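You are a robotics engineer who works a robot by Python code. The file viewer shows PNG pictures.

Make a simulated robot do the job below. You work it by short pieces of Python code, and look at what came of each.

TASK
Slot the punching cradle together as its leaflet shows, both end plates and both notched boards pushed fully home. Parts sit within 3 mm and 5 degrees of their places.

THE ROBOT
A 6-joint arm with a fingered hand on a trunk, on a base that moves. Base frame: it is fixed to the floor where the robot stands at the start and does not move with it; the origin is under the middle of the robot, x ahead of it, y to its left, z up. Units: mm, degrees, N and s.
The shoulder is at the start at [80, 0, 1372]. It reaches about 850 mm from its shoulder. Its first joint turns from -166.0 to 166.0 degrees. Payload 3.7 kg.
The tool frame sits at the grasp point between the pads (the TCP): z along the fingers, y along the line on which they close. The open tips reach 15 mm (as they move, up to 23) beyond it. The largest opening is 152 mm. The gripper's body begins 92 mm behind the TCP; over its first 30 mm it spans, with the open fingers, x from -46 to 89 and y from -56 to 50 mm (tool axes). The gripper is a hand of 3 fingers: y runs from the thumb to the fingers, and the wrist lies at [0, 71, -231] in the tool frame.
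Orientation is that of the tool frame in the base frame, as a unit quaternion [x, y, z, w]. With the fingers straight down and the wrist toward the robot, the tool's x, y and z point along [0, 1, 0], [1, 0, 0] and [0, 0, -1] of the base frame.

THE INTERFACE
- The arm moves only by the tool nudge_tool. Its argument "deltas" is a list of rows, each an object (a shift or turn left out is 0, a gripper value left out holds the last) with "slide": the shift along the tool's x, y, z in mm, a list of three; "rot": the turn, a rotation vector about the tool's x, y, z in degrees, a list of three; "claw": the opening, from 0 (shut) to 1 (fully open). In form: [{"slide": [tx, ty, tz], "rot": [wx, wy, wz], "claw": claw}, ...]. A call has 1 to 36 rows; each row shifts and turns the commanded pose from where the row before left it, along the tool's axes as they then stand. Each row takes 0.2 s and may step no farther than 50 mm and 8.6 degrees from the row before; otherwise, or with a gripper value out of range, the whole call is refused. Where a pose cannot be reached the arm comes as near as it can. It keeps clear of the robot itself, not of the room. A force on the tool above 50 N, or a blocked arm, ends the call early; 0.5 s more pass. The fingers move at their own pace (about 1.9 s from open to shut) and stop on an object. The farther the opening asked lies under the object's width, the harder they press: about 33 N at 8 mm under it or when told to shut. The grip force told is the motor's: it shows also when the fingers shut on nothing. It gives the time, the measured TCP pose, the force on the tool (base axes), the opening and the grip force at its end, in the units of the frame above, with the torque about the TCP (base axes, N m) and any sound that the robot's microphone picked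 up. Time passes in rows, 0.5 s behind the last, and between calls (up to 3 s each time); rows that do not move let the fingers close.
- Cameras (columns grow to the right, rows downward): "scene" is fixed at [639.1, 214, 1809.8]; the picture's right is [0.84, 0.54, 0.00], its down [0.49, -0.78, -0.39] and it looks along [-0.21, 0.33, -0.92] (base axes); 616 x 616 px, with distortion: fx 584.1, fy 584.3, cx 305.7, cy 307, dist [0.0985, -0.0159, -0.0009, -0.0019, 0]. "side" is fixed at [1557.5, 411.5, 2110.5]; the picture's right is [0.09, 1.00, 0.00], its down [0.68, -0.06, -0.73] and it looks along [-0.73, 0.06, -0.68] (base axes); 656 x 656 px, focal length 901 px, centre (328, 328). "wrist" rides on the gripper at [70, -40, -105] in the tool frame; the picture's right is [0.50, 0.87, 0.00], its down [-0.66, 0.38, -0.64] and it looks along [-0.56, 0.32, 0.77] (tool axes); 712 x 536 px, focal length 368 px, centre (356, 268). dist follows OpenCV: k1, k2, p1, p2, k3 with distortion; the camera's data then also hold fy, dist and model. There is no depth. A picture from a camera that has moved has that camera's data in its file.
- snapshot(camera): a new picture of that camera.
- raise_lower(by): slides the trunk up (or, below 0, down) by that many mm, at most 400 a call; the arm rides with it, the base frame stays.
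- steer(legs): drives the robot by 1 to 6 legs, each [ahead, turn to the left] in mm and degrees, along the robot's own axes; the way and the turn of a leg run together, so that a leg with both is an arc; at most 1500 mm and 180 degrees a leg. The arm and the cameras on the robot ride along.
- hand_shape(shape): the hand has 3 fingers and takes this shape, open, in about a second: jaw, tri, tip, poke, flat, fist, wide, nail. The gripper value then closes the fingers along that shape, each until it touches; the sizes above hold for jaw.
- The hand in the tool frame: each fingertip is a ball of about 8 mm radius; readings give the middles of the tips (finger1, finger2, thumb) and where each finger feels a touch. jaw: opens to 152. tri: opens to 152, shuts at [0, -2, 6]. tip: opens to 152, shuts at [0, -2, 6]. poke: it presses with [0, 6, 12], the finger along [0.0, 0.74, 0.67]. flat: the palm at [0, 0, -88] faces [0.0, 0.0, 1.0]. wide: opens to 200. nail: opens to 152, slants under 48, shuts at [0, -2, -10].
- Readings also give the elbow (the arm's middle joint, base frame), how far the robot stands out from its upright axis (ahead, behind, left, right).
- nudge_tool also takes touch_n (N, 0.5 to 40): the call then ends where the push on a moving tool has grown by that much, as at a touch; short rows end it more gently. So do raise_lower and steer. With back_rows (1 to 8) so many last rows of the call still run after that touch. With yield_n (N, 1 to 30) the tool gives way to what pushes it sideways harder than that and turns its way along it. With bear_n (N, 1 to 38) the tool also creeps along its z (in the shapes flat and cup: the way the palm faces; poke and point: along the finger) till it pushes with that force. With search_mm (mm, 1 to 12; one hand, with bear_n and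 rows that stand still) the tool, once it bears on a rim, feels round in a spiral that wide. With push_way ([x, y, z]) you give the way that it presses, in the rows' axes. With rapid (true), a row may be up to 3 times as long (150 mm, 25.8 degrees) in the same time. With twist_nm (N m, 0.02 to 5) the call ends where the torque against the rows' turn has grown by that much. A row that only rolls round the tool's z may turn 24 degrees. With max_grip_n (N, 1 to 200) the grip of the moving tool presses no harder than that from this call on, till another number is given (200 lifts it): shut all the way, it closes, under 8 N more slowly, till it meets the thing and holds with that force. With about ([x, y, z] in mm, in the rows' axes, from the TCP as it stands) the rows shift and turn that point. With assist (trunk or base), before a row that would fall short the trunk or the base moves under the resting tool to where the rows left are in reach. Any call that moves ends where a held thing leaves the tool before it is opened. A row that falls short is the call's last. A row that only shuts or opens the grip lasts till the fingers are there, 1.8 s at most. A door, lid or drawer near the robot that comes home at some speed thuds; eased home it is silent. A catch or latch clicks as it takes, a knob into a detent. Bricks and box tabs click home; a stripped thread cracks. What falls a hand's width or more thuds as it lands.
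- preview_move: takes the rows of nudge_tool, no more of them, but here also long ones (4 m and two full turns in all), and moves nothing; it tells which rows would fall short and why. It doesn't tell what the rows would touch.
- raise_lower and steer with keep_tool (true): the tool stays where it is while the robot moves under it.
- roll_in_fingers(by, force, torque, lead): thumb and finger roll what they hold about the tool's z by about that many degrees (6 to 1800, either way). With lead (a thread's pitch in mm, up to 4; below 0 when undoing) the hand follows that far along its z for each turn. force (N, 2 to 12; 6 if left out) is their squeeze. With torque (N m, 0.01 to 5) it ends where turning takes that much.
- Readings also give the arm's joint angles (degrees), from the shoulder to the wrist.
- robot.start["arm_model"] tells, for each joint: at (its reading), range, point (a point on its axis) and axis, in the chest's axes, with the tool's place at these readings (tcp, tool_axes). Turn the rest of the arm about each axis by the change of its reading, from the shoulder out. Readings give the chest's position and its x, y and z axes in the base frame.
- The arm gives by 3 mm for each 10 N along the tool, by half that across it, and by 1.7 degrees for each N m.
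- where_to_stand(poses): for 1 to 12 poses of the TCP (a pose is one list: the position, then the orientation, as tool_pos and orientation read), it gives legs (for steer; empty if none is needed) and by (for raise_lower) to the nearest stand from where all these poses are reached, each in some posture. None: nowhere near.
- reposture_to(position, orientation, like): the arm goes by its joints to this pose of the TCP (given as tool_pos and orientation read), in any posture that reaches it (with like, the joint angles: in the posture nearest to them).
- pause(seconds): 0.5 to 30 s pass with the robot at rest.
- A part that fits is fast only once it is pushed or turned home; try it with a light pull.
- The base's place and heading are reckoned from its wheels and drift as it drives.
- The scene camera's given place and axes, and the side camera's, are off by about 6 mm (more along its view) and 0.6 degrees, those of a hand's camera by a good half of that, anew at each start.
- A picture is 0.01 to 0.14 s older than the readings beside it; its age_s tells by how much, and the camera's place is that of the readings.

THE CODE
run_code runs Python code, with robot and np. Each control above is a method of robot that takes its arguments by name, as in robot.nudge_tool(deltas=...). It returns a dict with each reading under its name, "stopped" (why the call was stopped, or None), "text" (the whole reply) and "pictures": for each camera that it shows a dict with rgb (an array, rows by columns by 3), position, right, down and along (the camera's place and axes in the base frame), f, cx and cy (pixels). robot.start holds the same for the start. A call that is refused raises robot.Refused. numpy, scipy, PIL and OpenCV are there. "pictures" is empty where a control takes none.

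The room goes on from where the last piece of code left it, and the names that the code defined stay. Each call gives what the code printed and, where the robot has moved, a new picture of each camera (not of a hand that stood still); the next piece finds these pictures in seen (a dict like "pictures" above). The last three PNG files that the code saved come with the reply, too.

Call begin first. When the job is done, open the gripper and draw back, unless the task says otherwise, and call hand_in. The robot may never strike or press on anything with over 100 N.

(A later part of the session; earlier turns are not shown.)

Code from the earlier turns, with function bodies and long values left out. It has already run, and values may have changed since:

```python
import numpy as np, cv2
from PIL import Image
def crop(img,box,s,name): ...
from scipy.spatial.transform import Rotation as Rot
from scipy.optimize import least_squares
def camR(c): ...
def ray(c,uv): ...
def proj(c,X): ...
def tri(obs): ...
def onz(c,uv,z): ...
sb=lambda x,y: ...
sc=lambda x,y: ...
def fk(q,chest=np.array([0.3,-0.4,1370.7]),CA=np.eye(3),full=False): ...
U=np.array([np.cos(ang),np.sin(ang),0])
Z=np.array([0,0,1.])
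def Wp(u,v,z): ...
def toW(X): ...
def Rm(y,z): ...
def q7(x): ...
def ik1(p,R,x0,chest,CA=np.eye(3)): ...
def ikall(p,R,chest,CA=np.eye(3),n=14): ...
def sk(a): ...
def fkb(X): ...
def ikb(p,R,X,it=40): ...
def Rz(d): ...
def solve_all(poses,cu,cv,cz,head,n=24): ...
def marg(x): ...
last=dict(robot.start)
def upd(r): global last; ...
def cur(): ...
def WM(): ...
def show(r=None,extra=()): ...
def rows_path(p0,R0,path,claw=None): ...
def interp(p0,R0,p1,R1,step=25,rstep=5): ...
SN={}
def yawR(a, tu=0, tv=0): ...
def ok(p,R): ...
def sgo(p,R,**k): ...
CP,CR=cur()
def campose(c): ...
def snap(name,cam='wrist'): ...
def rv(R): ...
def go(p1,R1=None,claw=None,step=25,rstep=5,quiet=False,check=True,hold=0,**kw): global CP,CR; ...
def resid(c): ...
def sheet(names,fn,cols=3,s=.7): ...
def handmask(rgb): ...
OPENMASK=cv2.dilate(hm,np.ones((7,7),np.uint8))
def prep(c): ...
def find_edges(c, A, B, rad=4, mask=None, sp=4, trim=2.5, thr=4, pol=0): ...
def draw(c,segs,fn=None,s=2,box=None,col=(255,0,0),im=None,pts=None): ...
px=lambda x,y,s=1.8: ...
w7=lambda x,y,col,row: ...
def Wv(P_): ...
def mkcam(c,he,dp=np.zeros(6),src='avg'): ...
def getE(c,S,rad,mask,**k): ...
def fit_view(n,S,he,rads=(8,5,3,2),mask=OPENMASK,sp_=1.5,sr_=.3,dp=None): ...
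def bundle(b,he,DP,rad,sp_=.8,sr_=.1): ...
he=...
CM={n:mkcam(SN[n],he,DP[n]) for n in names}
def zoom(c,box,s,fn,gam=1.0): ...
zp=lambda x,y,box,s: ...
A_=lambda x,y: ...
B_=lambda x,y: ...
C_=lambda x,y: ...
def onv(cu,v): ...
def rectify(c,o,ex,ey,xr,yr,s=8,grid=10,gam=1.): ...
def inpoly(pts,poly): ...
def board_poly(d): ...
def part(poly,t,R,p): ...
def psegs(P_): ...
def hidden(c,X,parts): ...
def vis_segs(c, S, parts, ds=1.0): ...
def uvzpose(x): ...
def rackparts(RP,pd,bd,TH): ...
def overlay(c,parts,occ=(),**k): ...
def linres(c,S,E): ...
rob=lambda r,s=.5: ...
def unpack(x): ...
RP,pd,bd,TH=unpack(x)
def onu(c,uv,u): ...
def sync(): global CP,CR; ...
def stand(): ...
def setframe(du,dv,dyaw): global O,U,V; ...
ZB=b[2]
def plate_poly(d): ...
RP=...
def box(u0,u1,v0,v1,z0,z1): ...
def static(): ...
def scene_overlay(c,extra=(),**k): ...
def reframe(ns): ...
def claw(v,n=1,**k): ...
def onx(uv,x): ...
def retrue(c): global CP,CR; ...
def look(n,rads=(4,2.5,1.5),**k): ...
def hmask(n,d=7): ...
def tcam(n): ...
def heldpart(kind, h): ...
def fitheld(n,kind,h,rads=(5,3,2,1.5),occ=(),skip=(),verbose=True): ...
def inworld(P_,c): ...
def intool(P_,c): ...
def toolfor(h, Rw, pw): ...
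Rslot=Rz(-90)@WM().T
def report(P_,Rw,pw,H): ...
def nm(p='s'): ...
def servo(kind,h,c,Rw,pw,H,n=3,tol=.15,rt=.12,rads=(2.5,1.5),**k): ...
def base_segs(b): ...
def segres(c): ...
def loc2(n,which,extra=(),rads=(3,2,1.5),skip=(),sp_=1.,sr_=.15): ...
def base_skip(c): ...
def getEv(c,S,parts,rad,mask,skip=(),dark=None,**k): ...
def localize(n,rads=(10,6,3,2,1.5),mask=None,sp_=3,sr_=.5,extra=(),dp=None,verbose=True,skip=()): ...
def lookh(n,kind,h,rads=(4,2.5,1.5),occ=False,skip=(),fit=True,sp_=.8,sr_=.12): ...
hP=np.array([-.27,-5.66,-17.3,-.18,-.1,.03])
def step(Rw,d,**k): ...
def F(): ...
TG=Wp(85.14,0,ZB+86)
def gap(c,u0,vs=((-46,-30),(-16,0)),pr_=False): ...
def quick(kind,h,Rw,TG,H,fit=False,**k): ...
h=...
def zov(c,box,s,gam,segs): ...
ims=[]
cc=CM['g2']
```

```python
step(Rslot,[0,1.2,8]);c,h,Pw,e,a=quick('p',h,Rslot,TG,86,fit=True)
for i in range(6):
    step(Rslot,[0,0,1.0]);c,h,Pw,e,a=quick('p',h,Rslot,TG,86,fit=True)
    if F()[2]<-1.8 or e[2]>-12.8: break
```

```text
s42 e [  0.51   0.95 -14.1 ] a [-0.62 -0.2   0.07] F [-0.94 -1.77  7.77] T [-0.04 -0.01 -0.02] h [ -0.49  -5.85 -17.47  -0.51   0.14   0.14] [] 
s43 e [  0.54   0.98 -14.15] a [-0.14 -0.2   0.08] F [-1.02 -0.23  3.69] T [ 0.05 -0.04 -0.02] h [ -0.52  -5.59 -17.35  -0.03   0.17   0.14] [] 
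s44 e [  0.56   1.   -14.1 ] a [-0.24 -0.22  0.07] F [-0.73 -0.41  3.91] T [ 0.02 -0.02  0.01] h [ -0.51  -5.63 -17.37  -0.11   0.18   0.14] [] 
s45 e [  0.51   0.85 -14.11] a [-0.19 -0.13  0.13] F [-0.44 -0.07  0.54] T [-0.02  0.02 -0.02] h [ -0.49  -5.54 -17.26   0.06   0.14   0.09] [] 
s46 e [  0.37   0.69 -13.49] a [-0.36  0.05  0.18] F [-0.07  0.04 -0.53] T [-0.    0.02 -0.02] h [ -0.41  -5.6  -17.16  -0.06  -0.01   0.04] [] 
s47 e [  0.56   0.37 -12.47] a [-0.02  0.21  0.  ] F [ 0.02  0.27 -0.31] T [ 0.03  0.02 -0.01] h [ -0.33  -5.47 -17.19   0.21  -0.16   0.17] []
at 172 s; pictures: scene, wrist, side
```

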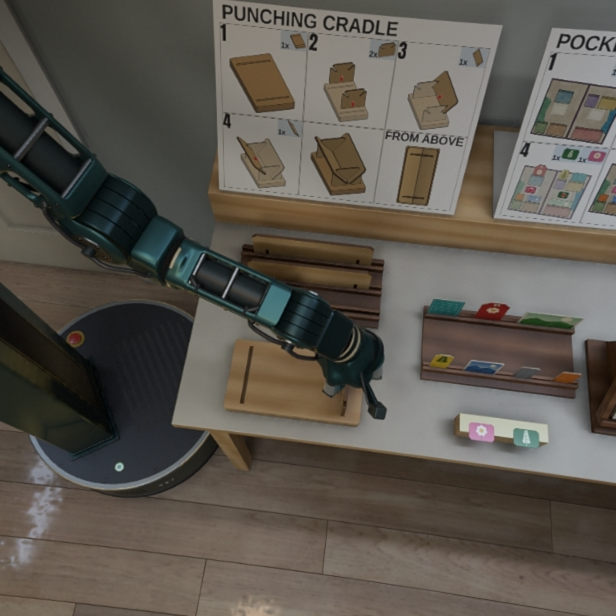

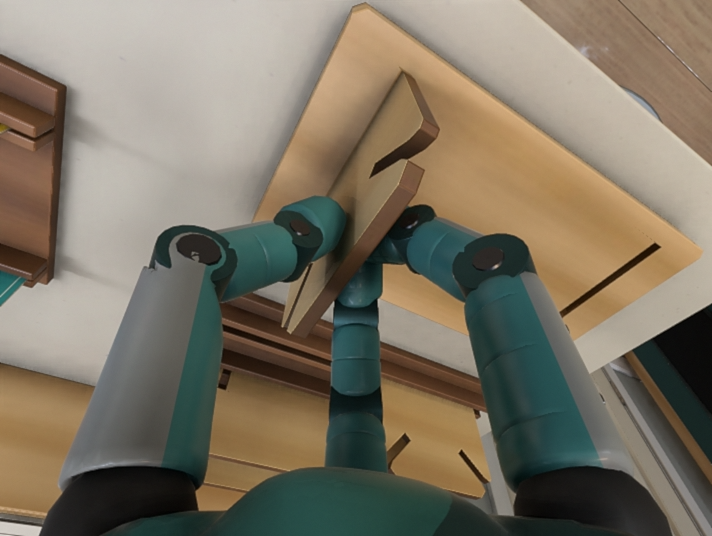

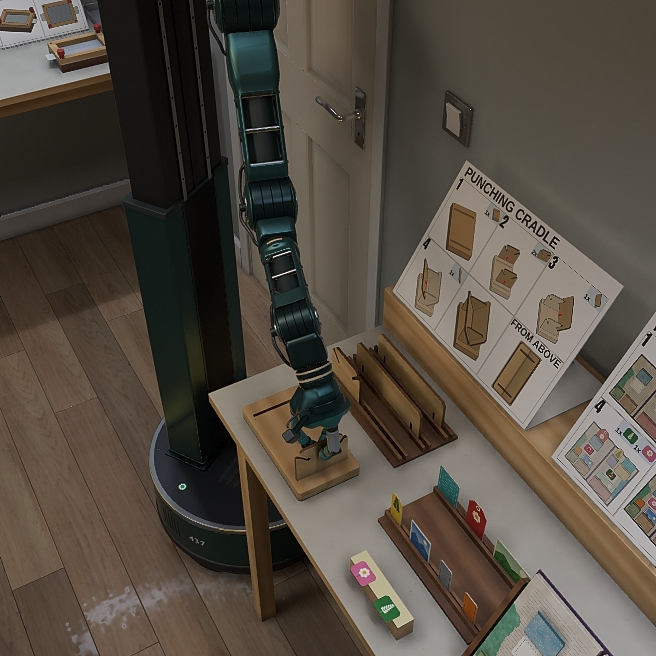

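```python
for i in range(6):
    step(Rslot,[0,0,-1.2]);c,h,Pw,e,a=quick('p',h,Rslot,TG,86,fit=True)
    if F()[2]>3: break
step(Rslot,[0,0,.8],hold=1)
claw(.2,2)
go(CP+45*Z,step=8,hold=2)
RP['PR']=np.array([85.5,0,ZB+72,0,0,-90.])
def uvzpose(x):
    return WM().T@Rz(x[5])@Rot.from_rotvec(np.radians([x[3],x[4],0])).as_matrix(),Wv(x[:3])
def rackparts(RP,pd,bd,TH): return {k:part(board_poly(bd) if k[0]=='b' else plate_poly(pd),TH,*uvzpose(x)) for k,x in RP.items()}
def fitpart(key,ns,rads=(5,3,1.5),prior=(2,2,2,3,3,3),verbose=True,extra={}):
    x0=RP[key].copy();x=x0.copy()
    for rad in rads:
        RP[key]=x;ps,occ=static();P_=rackparts({key:x},pd,bd,TH)[key]
        Es_=[getEv(CM[n_],psegs(P_),ps+occ+list(extra.get(n_,())),rad,MK(n_),trim=2,sp=2.5) for n_ in ns]
        def f(x):
            S=psegs(rackparts({key:x},pd,bd,TH)[key])
            return np.concatenate([rob(linres(CM[n_],S,E),max(.5,rad/4)) for n_,E in zip(ns,Es_)]+[(x-x0)/prior])
        s=least_squares(f,x,max_nfev=15);x=s.x
    RP[key]=x
    if verbose: print(key,x,'sd',np.sqrt(np.diag(np.linalg.inv(s.jac.T@s.jac))),'med',round(float(np.median(abs(s.fun))*.5),2))
    return x
def MK(n_): return OPENMASK if SN[n_]['tips'][2][1]<-80 else hmask(n_)
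n=nm();snap(n);sv=RP.pop('PR');c=localize(n,rads=(3,1.5),mask=hmask(n),sp_=.8,sr_=.12,extra=[rackparts({'PR':sv},pd,bd,TH)['PR']]);RP['PR']=sv
fitpart('PR',[n]);scene_overlay(c,s=2,fn='a.png');
```

```text
s48 e [  0.52   0.43 -13.76] a [-0.23  0.18  0.04] F [-0.44 -0.17 -0.4 ] T [0.01 0.04 0.02] h [ -0.34  -5.55 -17.16   0.03  -0.14   0.16] [] 
s49 e [  0.6    0.51 -14.05] a [-0.23 -0.11  0.07] F [-0.38 -0.19  1.53] T [ 0.03 -0.    0.03] h [ -0.47  -5.58 -17.2   -0.     0.12   0.14] [] 
s50 e [  0.61   0.55 -14.1 ] a [-0.31 -0.14  0.08] F [-1.34 -0.67  4.36] T [-0.02  0.01  0.  ] h [ -0.48  -5.65 -17.27  -0.14   0.13   0.13] [] 
t 177.2 uvz [ 81.61  -0.85 894.1 ] y [-1.0, -0.003, 0.004] z [-0.004, 0.002, -1.0] F [ 0.04  0.09 -0.4 ] T [-0.   -0.03 -0.01] open 31.9 grip 0.0 q [50.3, 27.6, 0.0, 57.4, 15.5, -47.8, 155.5] stop None
    mean force : [-0.05, 0.41, 1.36]
    fingertips : [[20.2, 12.0, 6.7], [-19.9, 11.2, 6.2], [0.4, -24.0, 6.1]]
    joints allow a turn about the tool's z of : [10.0, -50.0]
t 178.9 uvz [ 81.5    0.08 940.2 ] y [-1.0, -0.003, 0.004] z [-0.004, 0.002, -1.0] F [ 0.05 -0.36  0.4 ] T [0.   0.01 0.01] open 31.7 grip 0.1 q [50.3, 26.6, 0.0, 69.0, 13.5, -58.0, 158.9] stop None
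    mean force : [-0.06, 0.35, 0.25]
    joints allow a turn about the tool's z of : [10.0, -80.0]
s51 dp [-0.07 -0.31  0.29 -0.08  0.11  0.11] n 450 med 0.25 | true-cmd [ 0.62  0.36 -0.17] [-0.26  0.01  0.33]
PR [ 85.73  -0.44 914.09   0.12  -0.21 -89.92] sd [0.06 0.07 0.2  0.11 0.12 0.05] med 0.14
at 179 s; pictures: scene, wrist, side, a.png
```

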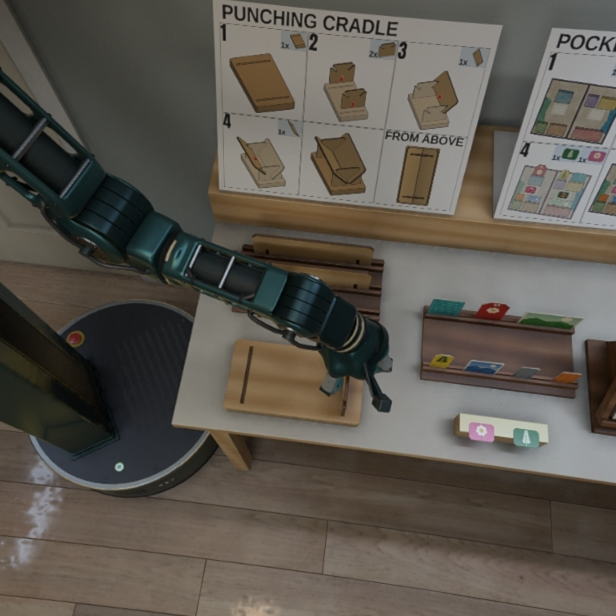

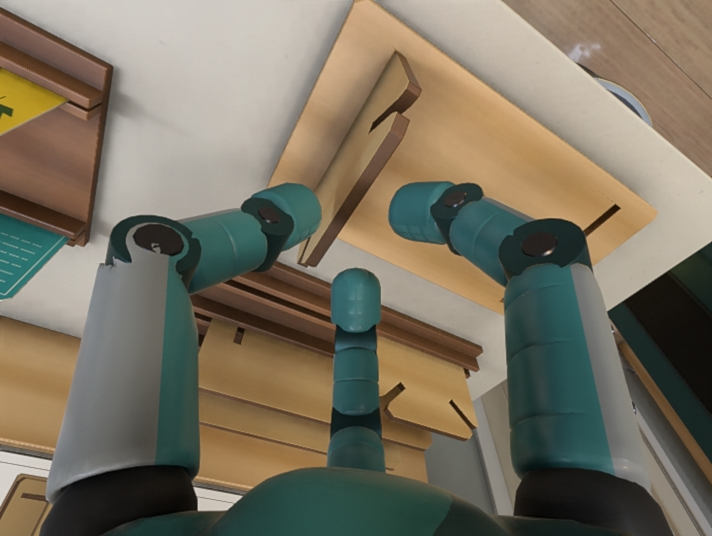

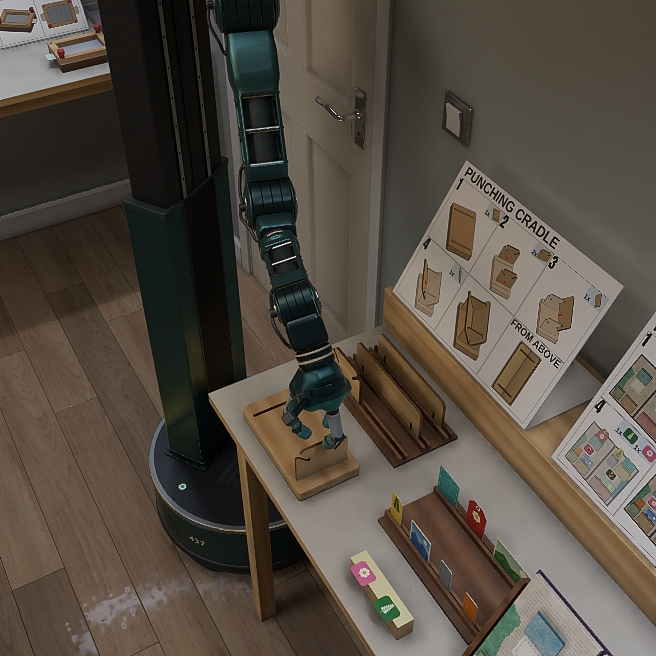

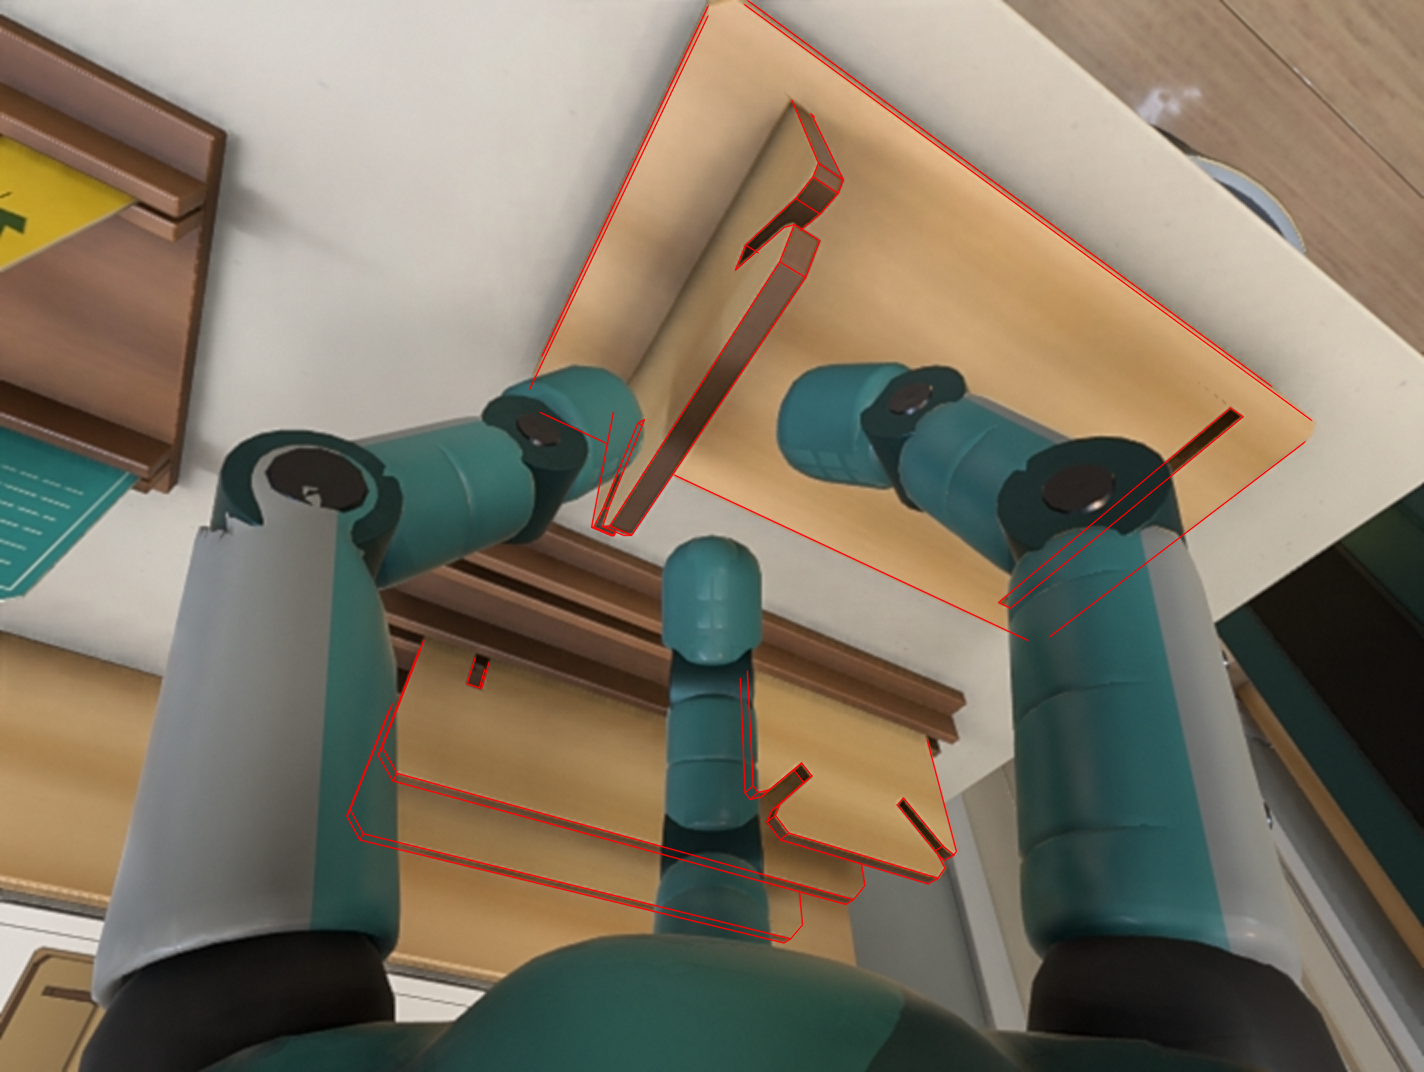

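```python
retrue(c)
go(Wp(0,70,942),yawR(45),quiet=True)
go(Wp(-68.1,134.8,930),yawR(0),claw=.19,hold=2,quiet=True)
c=look(nm());retrue(c)
go(Wp(-68.1,134.8,922),yawR(0),hold=2,quiet=True)
c=look(nm());print(toW(c['P']));retrue(c)
go(Wp(-68.1,134.8,896),yawR(0),step=5,touch_n=4)
c=look(nm());print(toW(c['P']),WM()@rv(c['R']@yawR(0).T))
scene_overlay(c,s=2,fn='a.png');
```

```text
s52 dp [0.64 1.13 0.26 0.14 0.08 0.04] n 729 med 0.19 | true-cmd [1.53 2.02 0.57] [ 0.16  0.06 -0.08]
s53 dp [0.96 1.1  0.39 0.14 0.02 0.03] n 759 med 0.21 | true-cmd [0.96 0.53 0.18] [ 0.16  0.15 -0.2 ]
[-67.14 135.33 922.18]
t 185.9 uvz [-69.43 132.5  896.3 ] y [-0.003, -1.0, 0.006] z [-0.001, -0.006, -1.0] F [-0.1   0.27  0.3 ] T [-0.03  0.   -0.03] open 28.3 grip 0.0 q [44.2, 9.2, 0.0, 85.9, 39.6, -101.3, 84.5] stop None
    joints allow a turn about the tool's z of : [80.0, -20.0]
s54 dp [ 0.39  1.12 -0.29  0.16  0.08 -0.  ] n 767 med 0.29 | true-cmd [-0.51 -1.2  -0.41] [-0.2   0.19 -0.26]
[-68.61 133.6  895.59] [-0.2   0.19 -0.26]
at 186 s; pictures: scene, wrist, side, a.png
```

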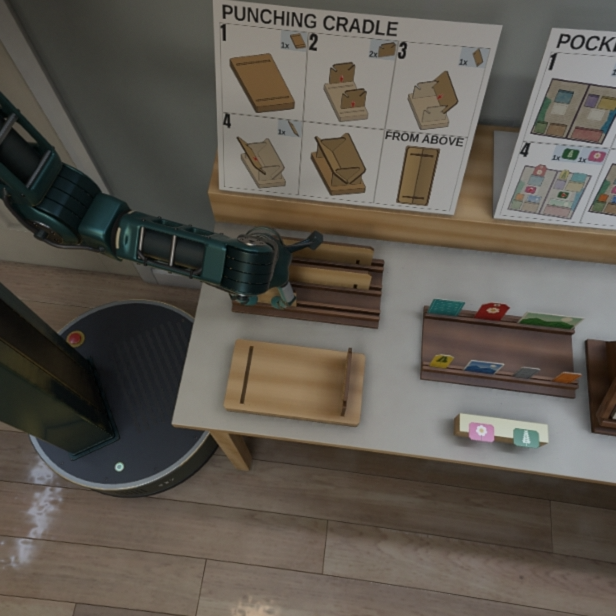

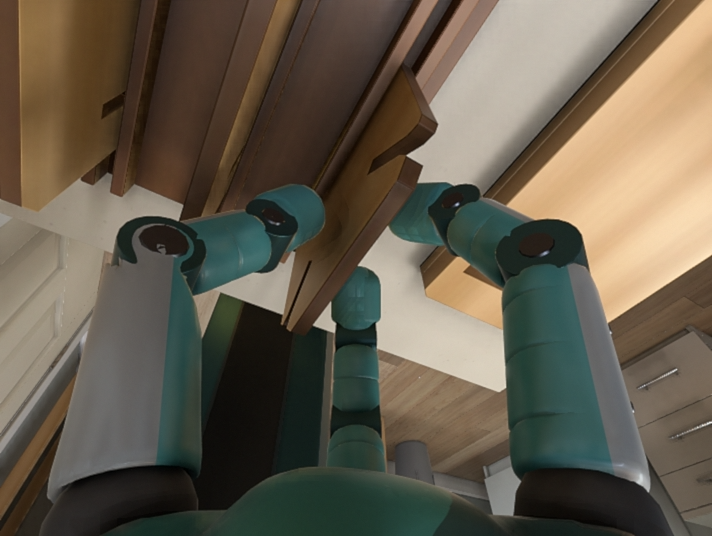

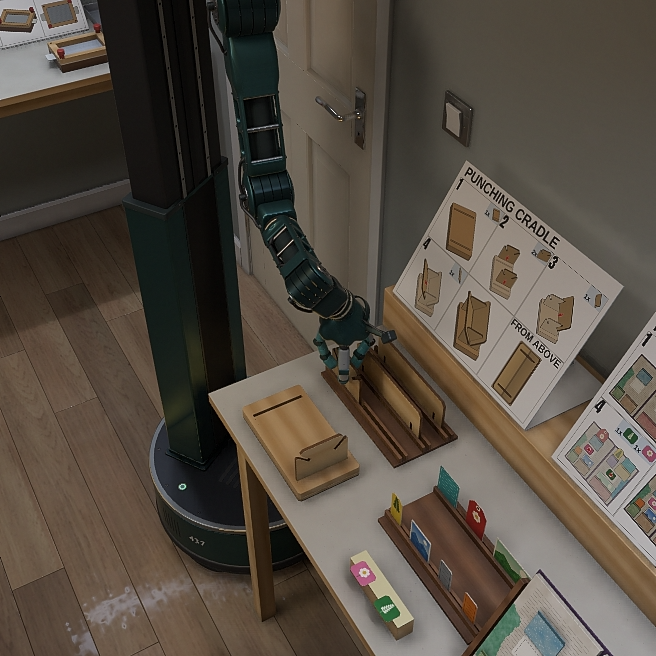

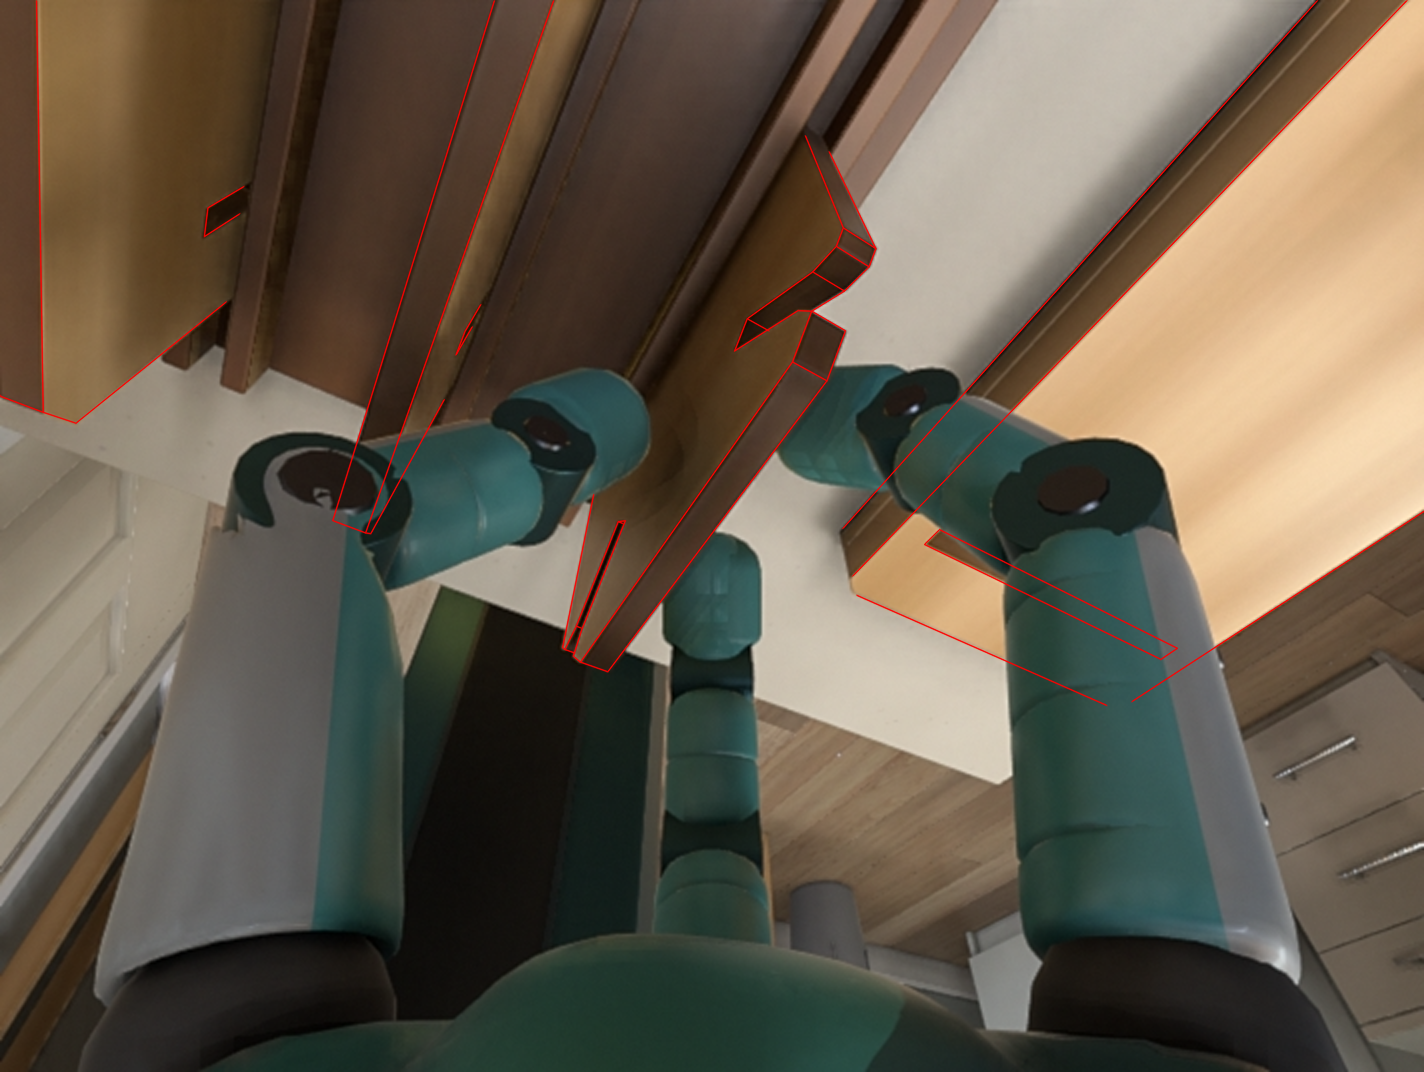

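```python
go(CP+Wp(.4,1.0,0)-Wp(0,0,0),hold=1,quiet=True)
claw(.12,1);r=claw(0,3)
RP.pop('A')
go(CP+33*Z,step=5,hold=2,touch_n=5)
n=nm();snap(n);h=fitheld(n,'p',[0,-5.6,-17,0,0,0])
go(Wp(-72,85,930),yawR(15),step=12,quiet=True)
p,R=toolfor(h,Rslot,Wp(-85.1,0,ZB+86+12))
go(p,R,step=10,rstep=4,hold=3)
TG=Wp(-85.14,0,ZB+86)
c,h,Pw=lookh(nm(),'p',h);report(Pw,Rslot,TG,86)
scene_overlay(c,[Pw],s=2,fn='a.png');
```

```text
t 187.1 uvz [-68.97 133.94 897.3 ] y [-0.003, -1.0, 0.006] z [0.001, -0.006, -1.0] F [-0.39 -0.37  0.3 ] T [0.   0.   0.02] open 19.8 grip 0.1 q [44.1, 9.1, 0.0, 86.0, 39.6, -101.2, 84.6] stop None
    mean force : [-0.02, -0.15, 0.01]
    fingertips : [[11.7, 7.1, 4.0], [-11.2, 6.2, 4.1], [-0.1, -15.0, 5.0]]
    joints allow a turn about the tool's z of : [80.0, -20.0]
t 188.4 uvz [-68.93 134.03 897.  ] y [-0.003, -1.0, 0.006] z [-0.001, -0.006, -1.0] F [-0.55 -1.18 -0.3 ] T [0.01 0.   0.02] open 6.0 grip 33.0 q [44.1, 9.1, 0.0, 85.9, 39.6, -101.1, 84.6] stop None
    mean force : [-0.12, -0.04, -0.04]
    fingertips : [[4.9, 2.9, 4.7], [-4.7, 3.4, 5.1], [0.5, -13.0, 5.9]]
    touch : [None, [-3.3, 0.9, 5.1], [0.6, -7.8, 6.0]]
    joints allow a turn about the tool's z of : [80.0, -20.0]
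t 190.4 uvz [-70.01 134.32 929.6 ] y [-0.003, -1.0, 0.006] z [0.001, -0.006, -1.0] F [ 0.11  0.94 -0.1 ] T [ 0.01  0.02 -0.02] open 6.0 grip 32.9 q [44.0, 9.1, 0.0, 93.2, 40.7, -106.6, 89.4] stop None
    mean force : [-0.06, -0.03, -0.43]
    touch : [None, None, [-0.8, -8.5, 6.1]]
    joints allow a turn about the tool's z of : [80.0, -10.0]
s55 held [  1.5   -5.63 -18.38  -0.07  -1.06  -0.2 ] sd [0.05 0.06 0.17 0.03 0.05 0.03] 475 0.18
t 196.2 uvz [-92.12   0.2  921.8 ] y [-1.0, 0.004, -0.004] z [0.004, -0.028, -1.0] F [0.57 0.28 0.  ] T [ 0.01 -0.    0.  ] open 6.0 grip 33.4 q [59.7, -2.8, 0.0, 105.8, 17.3, -66.5, 150.8] stop None
    mean force : [-0.22, -0.11, -0.62]
    touch : [None, None, [0.5, -8.3, 7.3]]
    joints allow a turn about the tool's z of : [10.0, -80.0]
s56 held [  1.69  -5.75 -19.07  -0.15  -1.2   -0.32] sd [0.04 0.05 0.15 0.03 0.05 0.03] 486 0.14
s56 dp [-1.62 -0.38  0.88 -0.11 -0.01 -0.13] n 305 med 0.14 | true-cmd [-3.13 -1.69  0.66] [-0.64 -0.17 -0.18]
bottom-edge middle off (along, normal, up) [ 2.41 -2.91 13.4 ] turn about (along,normal,up) [ 0.08 -0.49 -0.05]
at 196 s; pictures: scene, wrist, side, a.png
```

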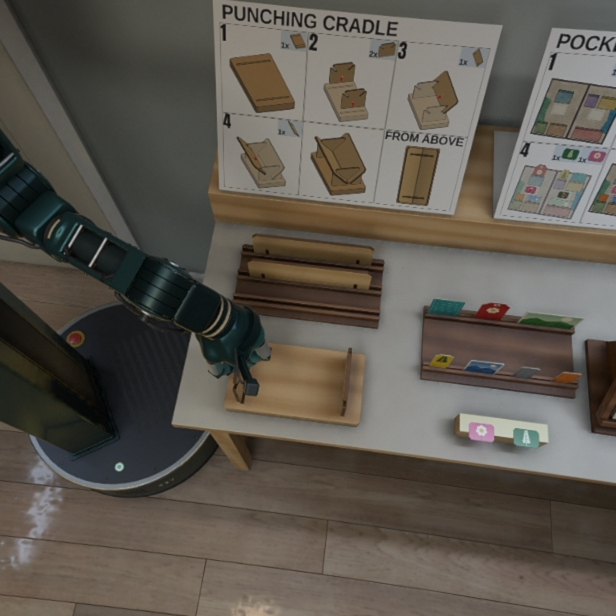

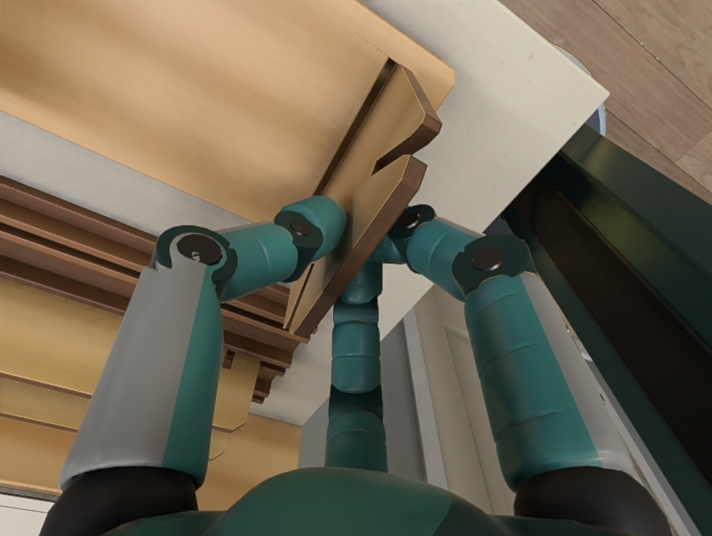

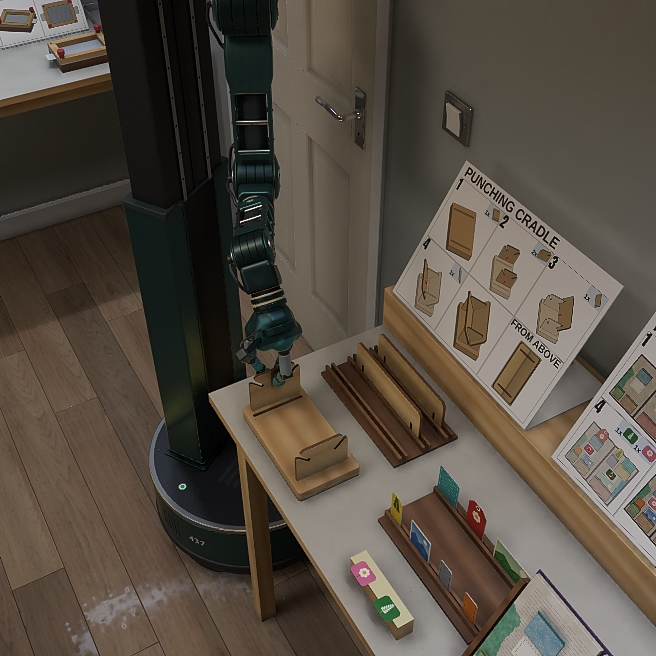

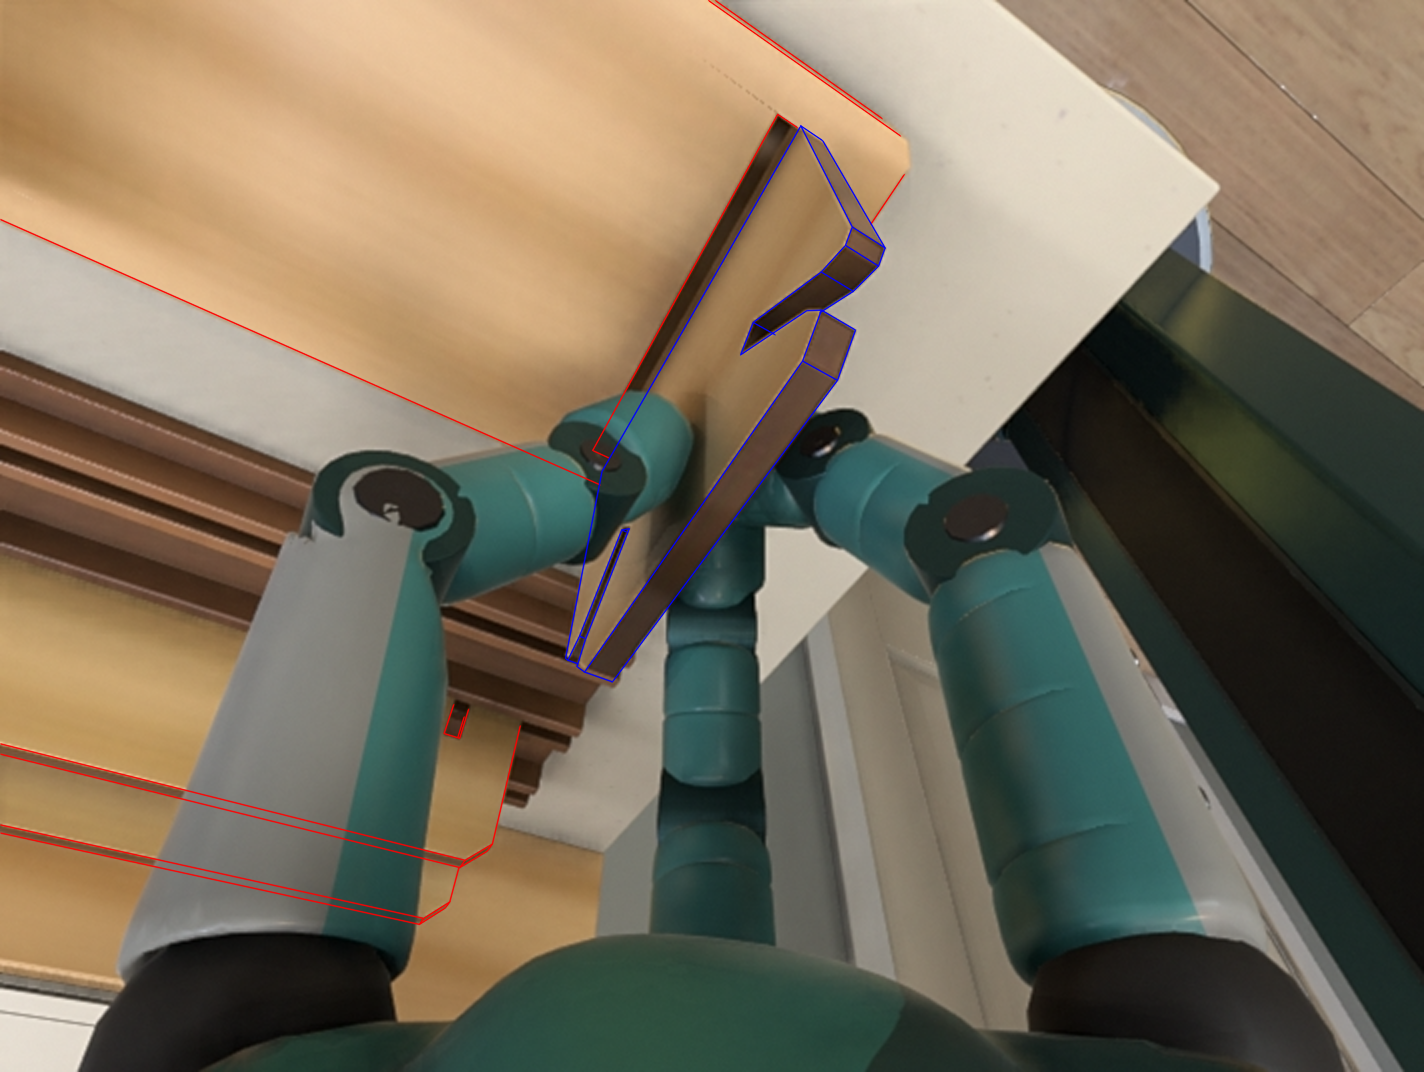

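```python
hP=np.array([1.45,-5.6,-18.1,-.03,-1.0,-.2])
c,_,Pw,e,a=quick('p',hP,Rslot,TG,86)
# one small turn about the plate's foot, then shifts only
foot=Pw['p']+Pw['R']@[0,0,-86];dR=Rot.from_rotvec(-np.radians(Rslot@a)).as_matrix()
go(foot+dR@(c['P']-foot)+(CP-c['P'])+Rslot@[.15-e[0],.5-e[1],-(e[2]-6)],dR@CR,step=3,hold=3,quiet=True)
c,_,Pw,e,a=quick('p',hP,Rslot,TG,86)
for i in range(6):
    step(Rslot,[(.2-e[0])*.7,(.55-e[1])*.7,-np.clip(e[2]-1.6,0,2)])
    c,_,Pw,e,a=quick('p',hP,Rslot,TG,86);print(gap(c,-81.9))
    if F()[2]>.8 or(abs(e[0]-.2)<.2 and abs(e[1]-.55)<.2 and e[2]<2.2): break
scene_overlay(c,[Pw],s=6,box=(290,40,470,240),fn='a.png');zoom(c,(290,40,470,240),6,'b.png');
```

```text
s57 e [ 2.46 -2.9  12.32] a [ 0.19 -0.67 -0.17] F [ 0.01 -0.25 -0.62] T [0.   0.01 0.  ]  [] 
s58 e [0.37 1.42 5.87] a [-0.06  0.34 -0.08] F [ 0.01 -0.27 -0.13] T [-0.   -0.03  0.  ]  [] 
s59 e [ 0.38 -0.2   3.5 ] a [ 0.01  0.32 -0.19] F [-0.05  0.27 -0.37] T [ 0.   -0.01  0.01]  [] 
[(-0.7, 1.15), (-0.6, 1.23)]
s60 e [0.44 0.23 1.37] a [-0.07  0.39 -0.11] F [ 0.05  0.29 -0.25] T [-0.04  0.02  0.03]  [] 
[(0.0, 0.92), (0.0, 1.0)]
s61 e [0.41 1.32 1.28] a [-0.07  0.38 -0.11] F [-0.48 -0.04 -0.49] T [ 0.01 -0.02 -0.02]  [] 
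[(0.6, 0.34), (0.7, 0.3)]
s62 e [0.37 1.24 1.21] a [-0.07  0.39 -0.11] F [ 0.01 -0.06 -0.65] T [-0.02 -0.02  0.01]  [] 
[(0.6, 0.35), (0.7, 0.31)]
s63 e [0.55 0.27 1.  ] a [-0.08  0.39 -0.11] F [-0.25  0.08 -0.54] T [-0.01  0.03  0.01]  [] 
[(0.0, 0.86), (0.0, 0.93)]
s64 e [-0.27  0.22  1.  ] a [-0.06  0.34 -0.1 ] F [ 0.24 -0.11 -0.53] T [ 0.01 -0.02 -0.04]  [] 
[(0.0, 0.9), (0.0, 0.99)]
at 204 s; pictures: scene, wrist, side, a.png, b.png
```

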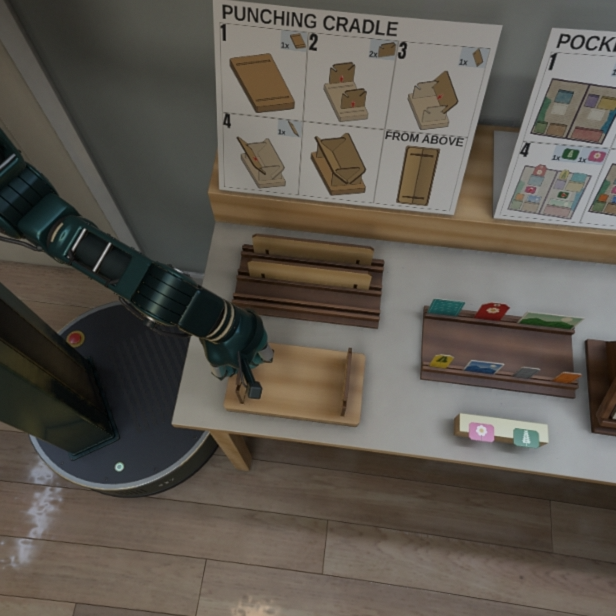

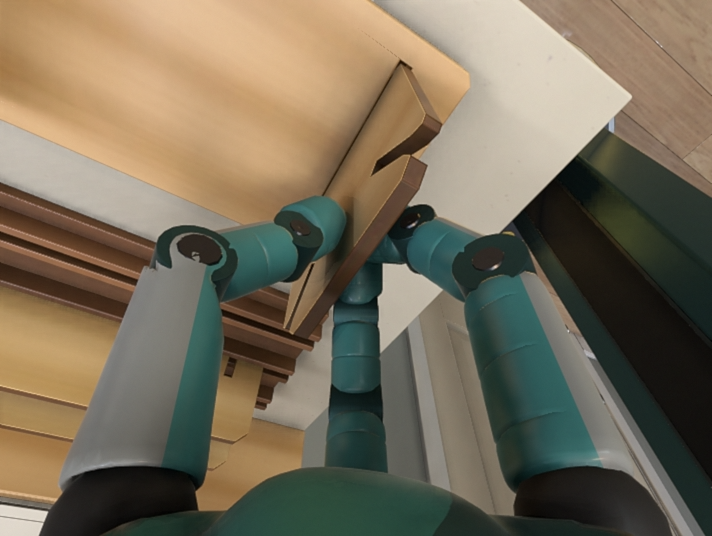

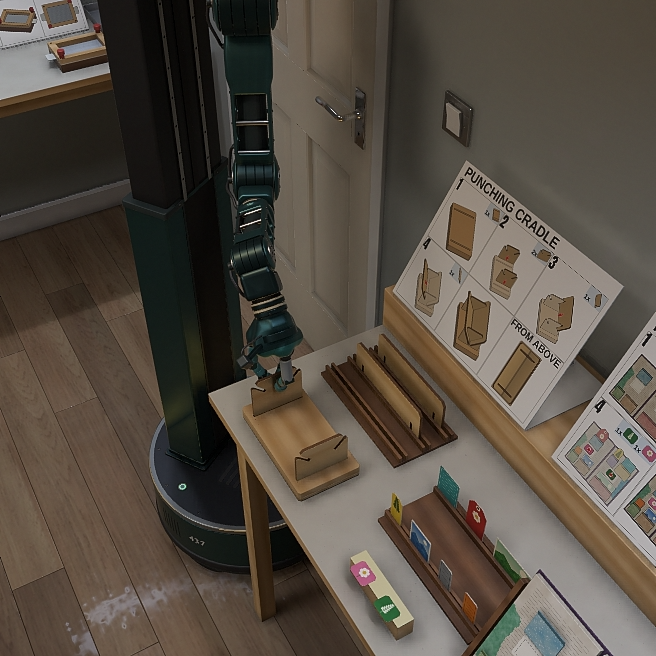

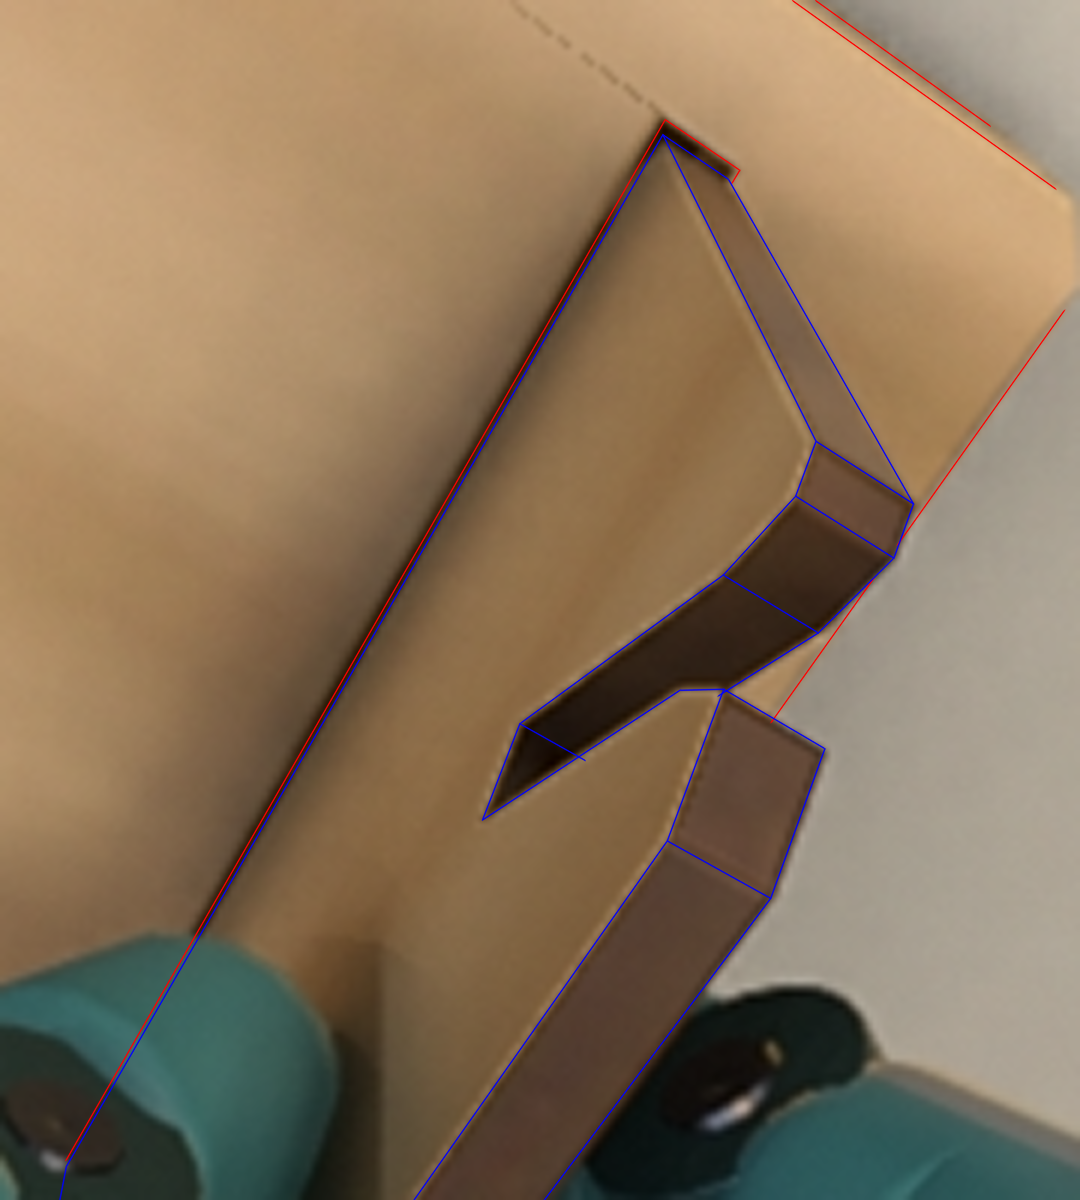

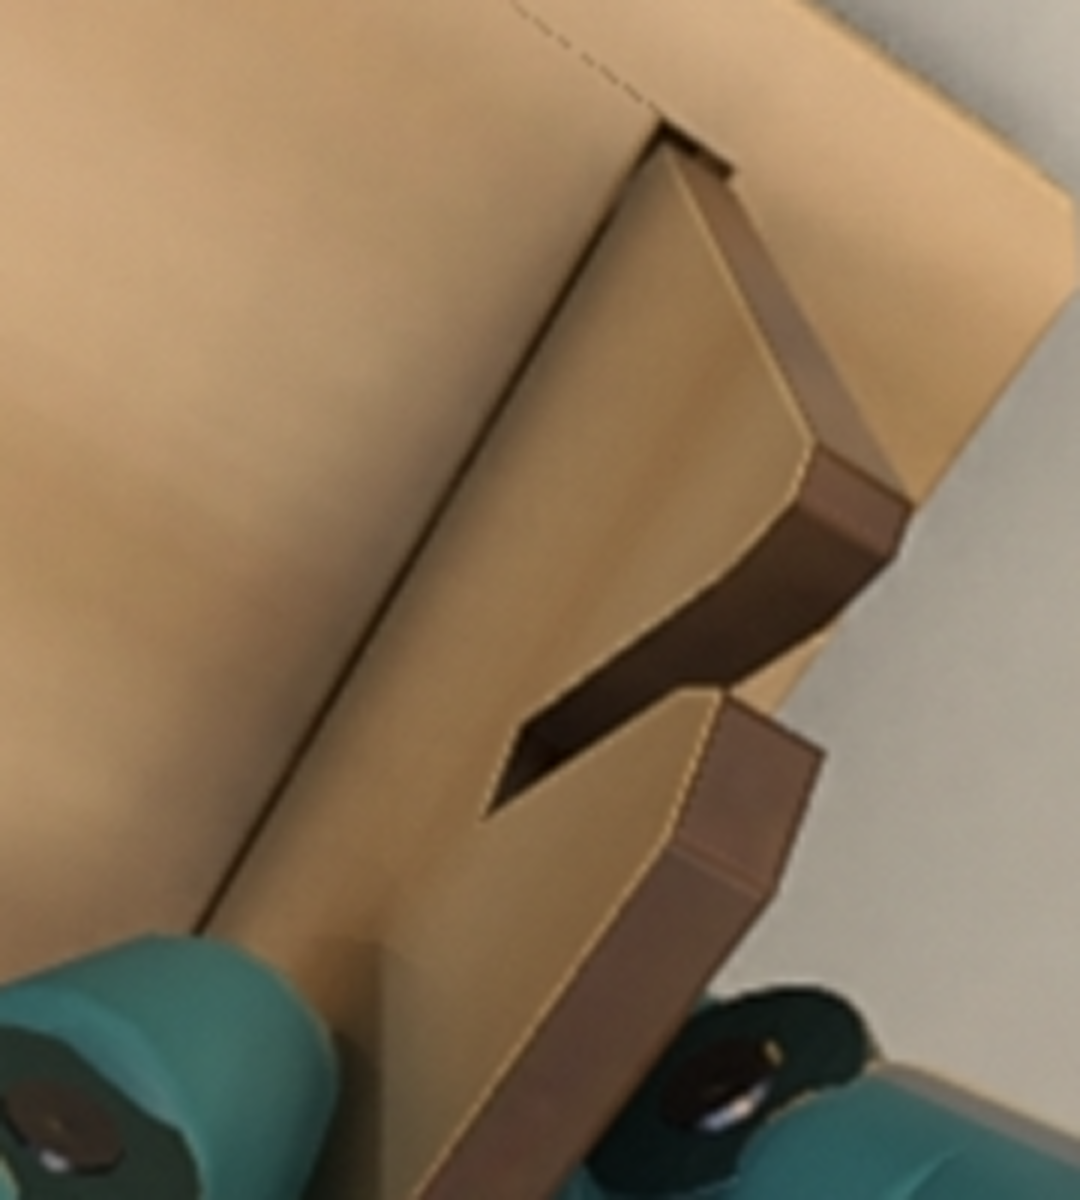

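```python
def findin(kind,hh,Rw,TG,H,e,tx=.2,ty=.6,zin=-1.2,n=14,fmax=.5):
    for i in range(n):
        f=Rw.T@np.array(last.get('mean force',last['wrist_force']));dz=-.45 if f[2]<fmax else(.3 if f[2]>fmax+1.2 else 0)
        step(Rw,[np.clip((tx-e[0])*.5,-.25,.25),np.clip((ty-e[1])*.5,-.25,.25),dz])
        c,_,Pw,e,a=quick(kind,hh,Rw,TG,H)
        if e[2]<zin: break
    return c,Pw,e,a
c,Pw,e,a=findin('p',hP,Rslot,TG,86,e)
zoom(c,(290,40,470,240),6,'a.png');
```

```text
s65 e [-0.28  0.2   0.97] a [-0.07  0.36 -0.1 ] F [-0.41  0.06 -0.17] T [-0.   -0.01  0.  ]  [] 
s66 e [-0.35  1.3   0.81] a [-0.05  0.35 -0.11] F [-0.09  0.13 -0.34] T [0.   0.   0.04]  [] 
s67 e [0.63 1.46 0.57] a [-0.06  0.38 -0.11] F [ 0.22 -0.24 -0.19] T [-0.01  0.   -0.02]  [] 
s68 e [ 0.81  0.53 -0.66] a [-0.09  0.4  -0.11] F [-0.04 -0.37 -0.65] T [ 0.    0.01 -0.02]  [] 
s69 e [-0.01  0.34  0.02] a [-0.07  0.35 -0.1 ] F [ 0.22 -0.07 -0.31] T [ 0.02  0.   -0.02]  [] 
s70 e [ 0.03  0.41 -0.18] a [-0.07  0.37 -0.11] F [-0.29 -0.12 -0.26] T [-0.02  0.01  0.  ]  [] 
s71 e [ 1.44  0.7  -0.83] a [-0.08  0.39 -0.13] F [ 0.05  0.05 -0.17] T [-0.02 -0.01  0.02]  [] 
s72 e [-0.73  0.38 -1.7 ] a [-0.07  0.35 -0.1 ] F [ 0.27  0.32 -0.23] T [-0.01  0.    0.02]  []
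at 211 s; pictures: scene, wrist, side, a.png
```

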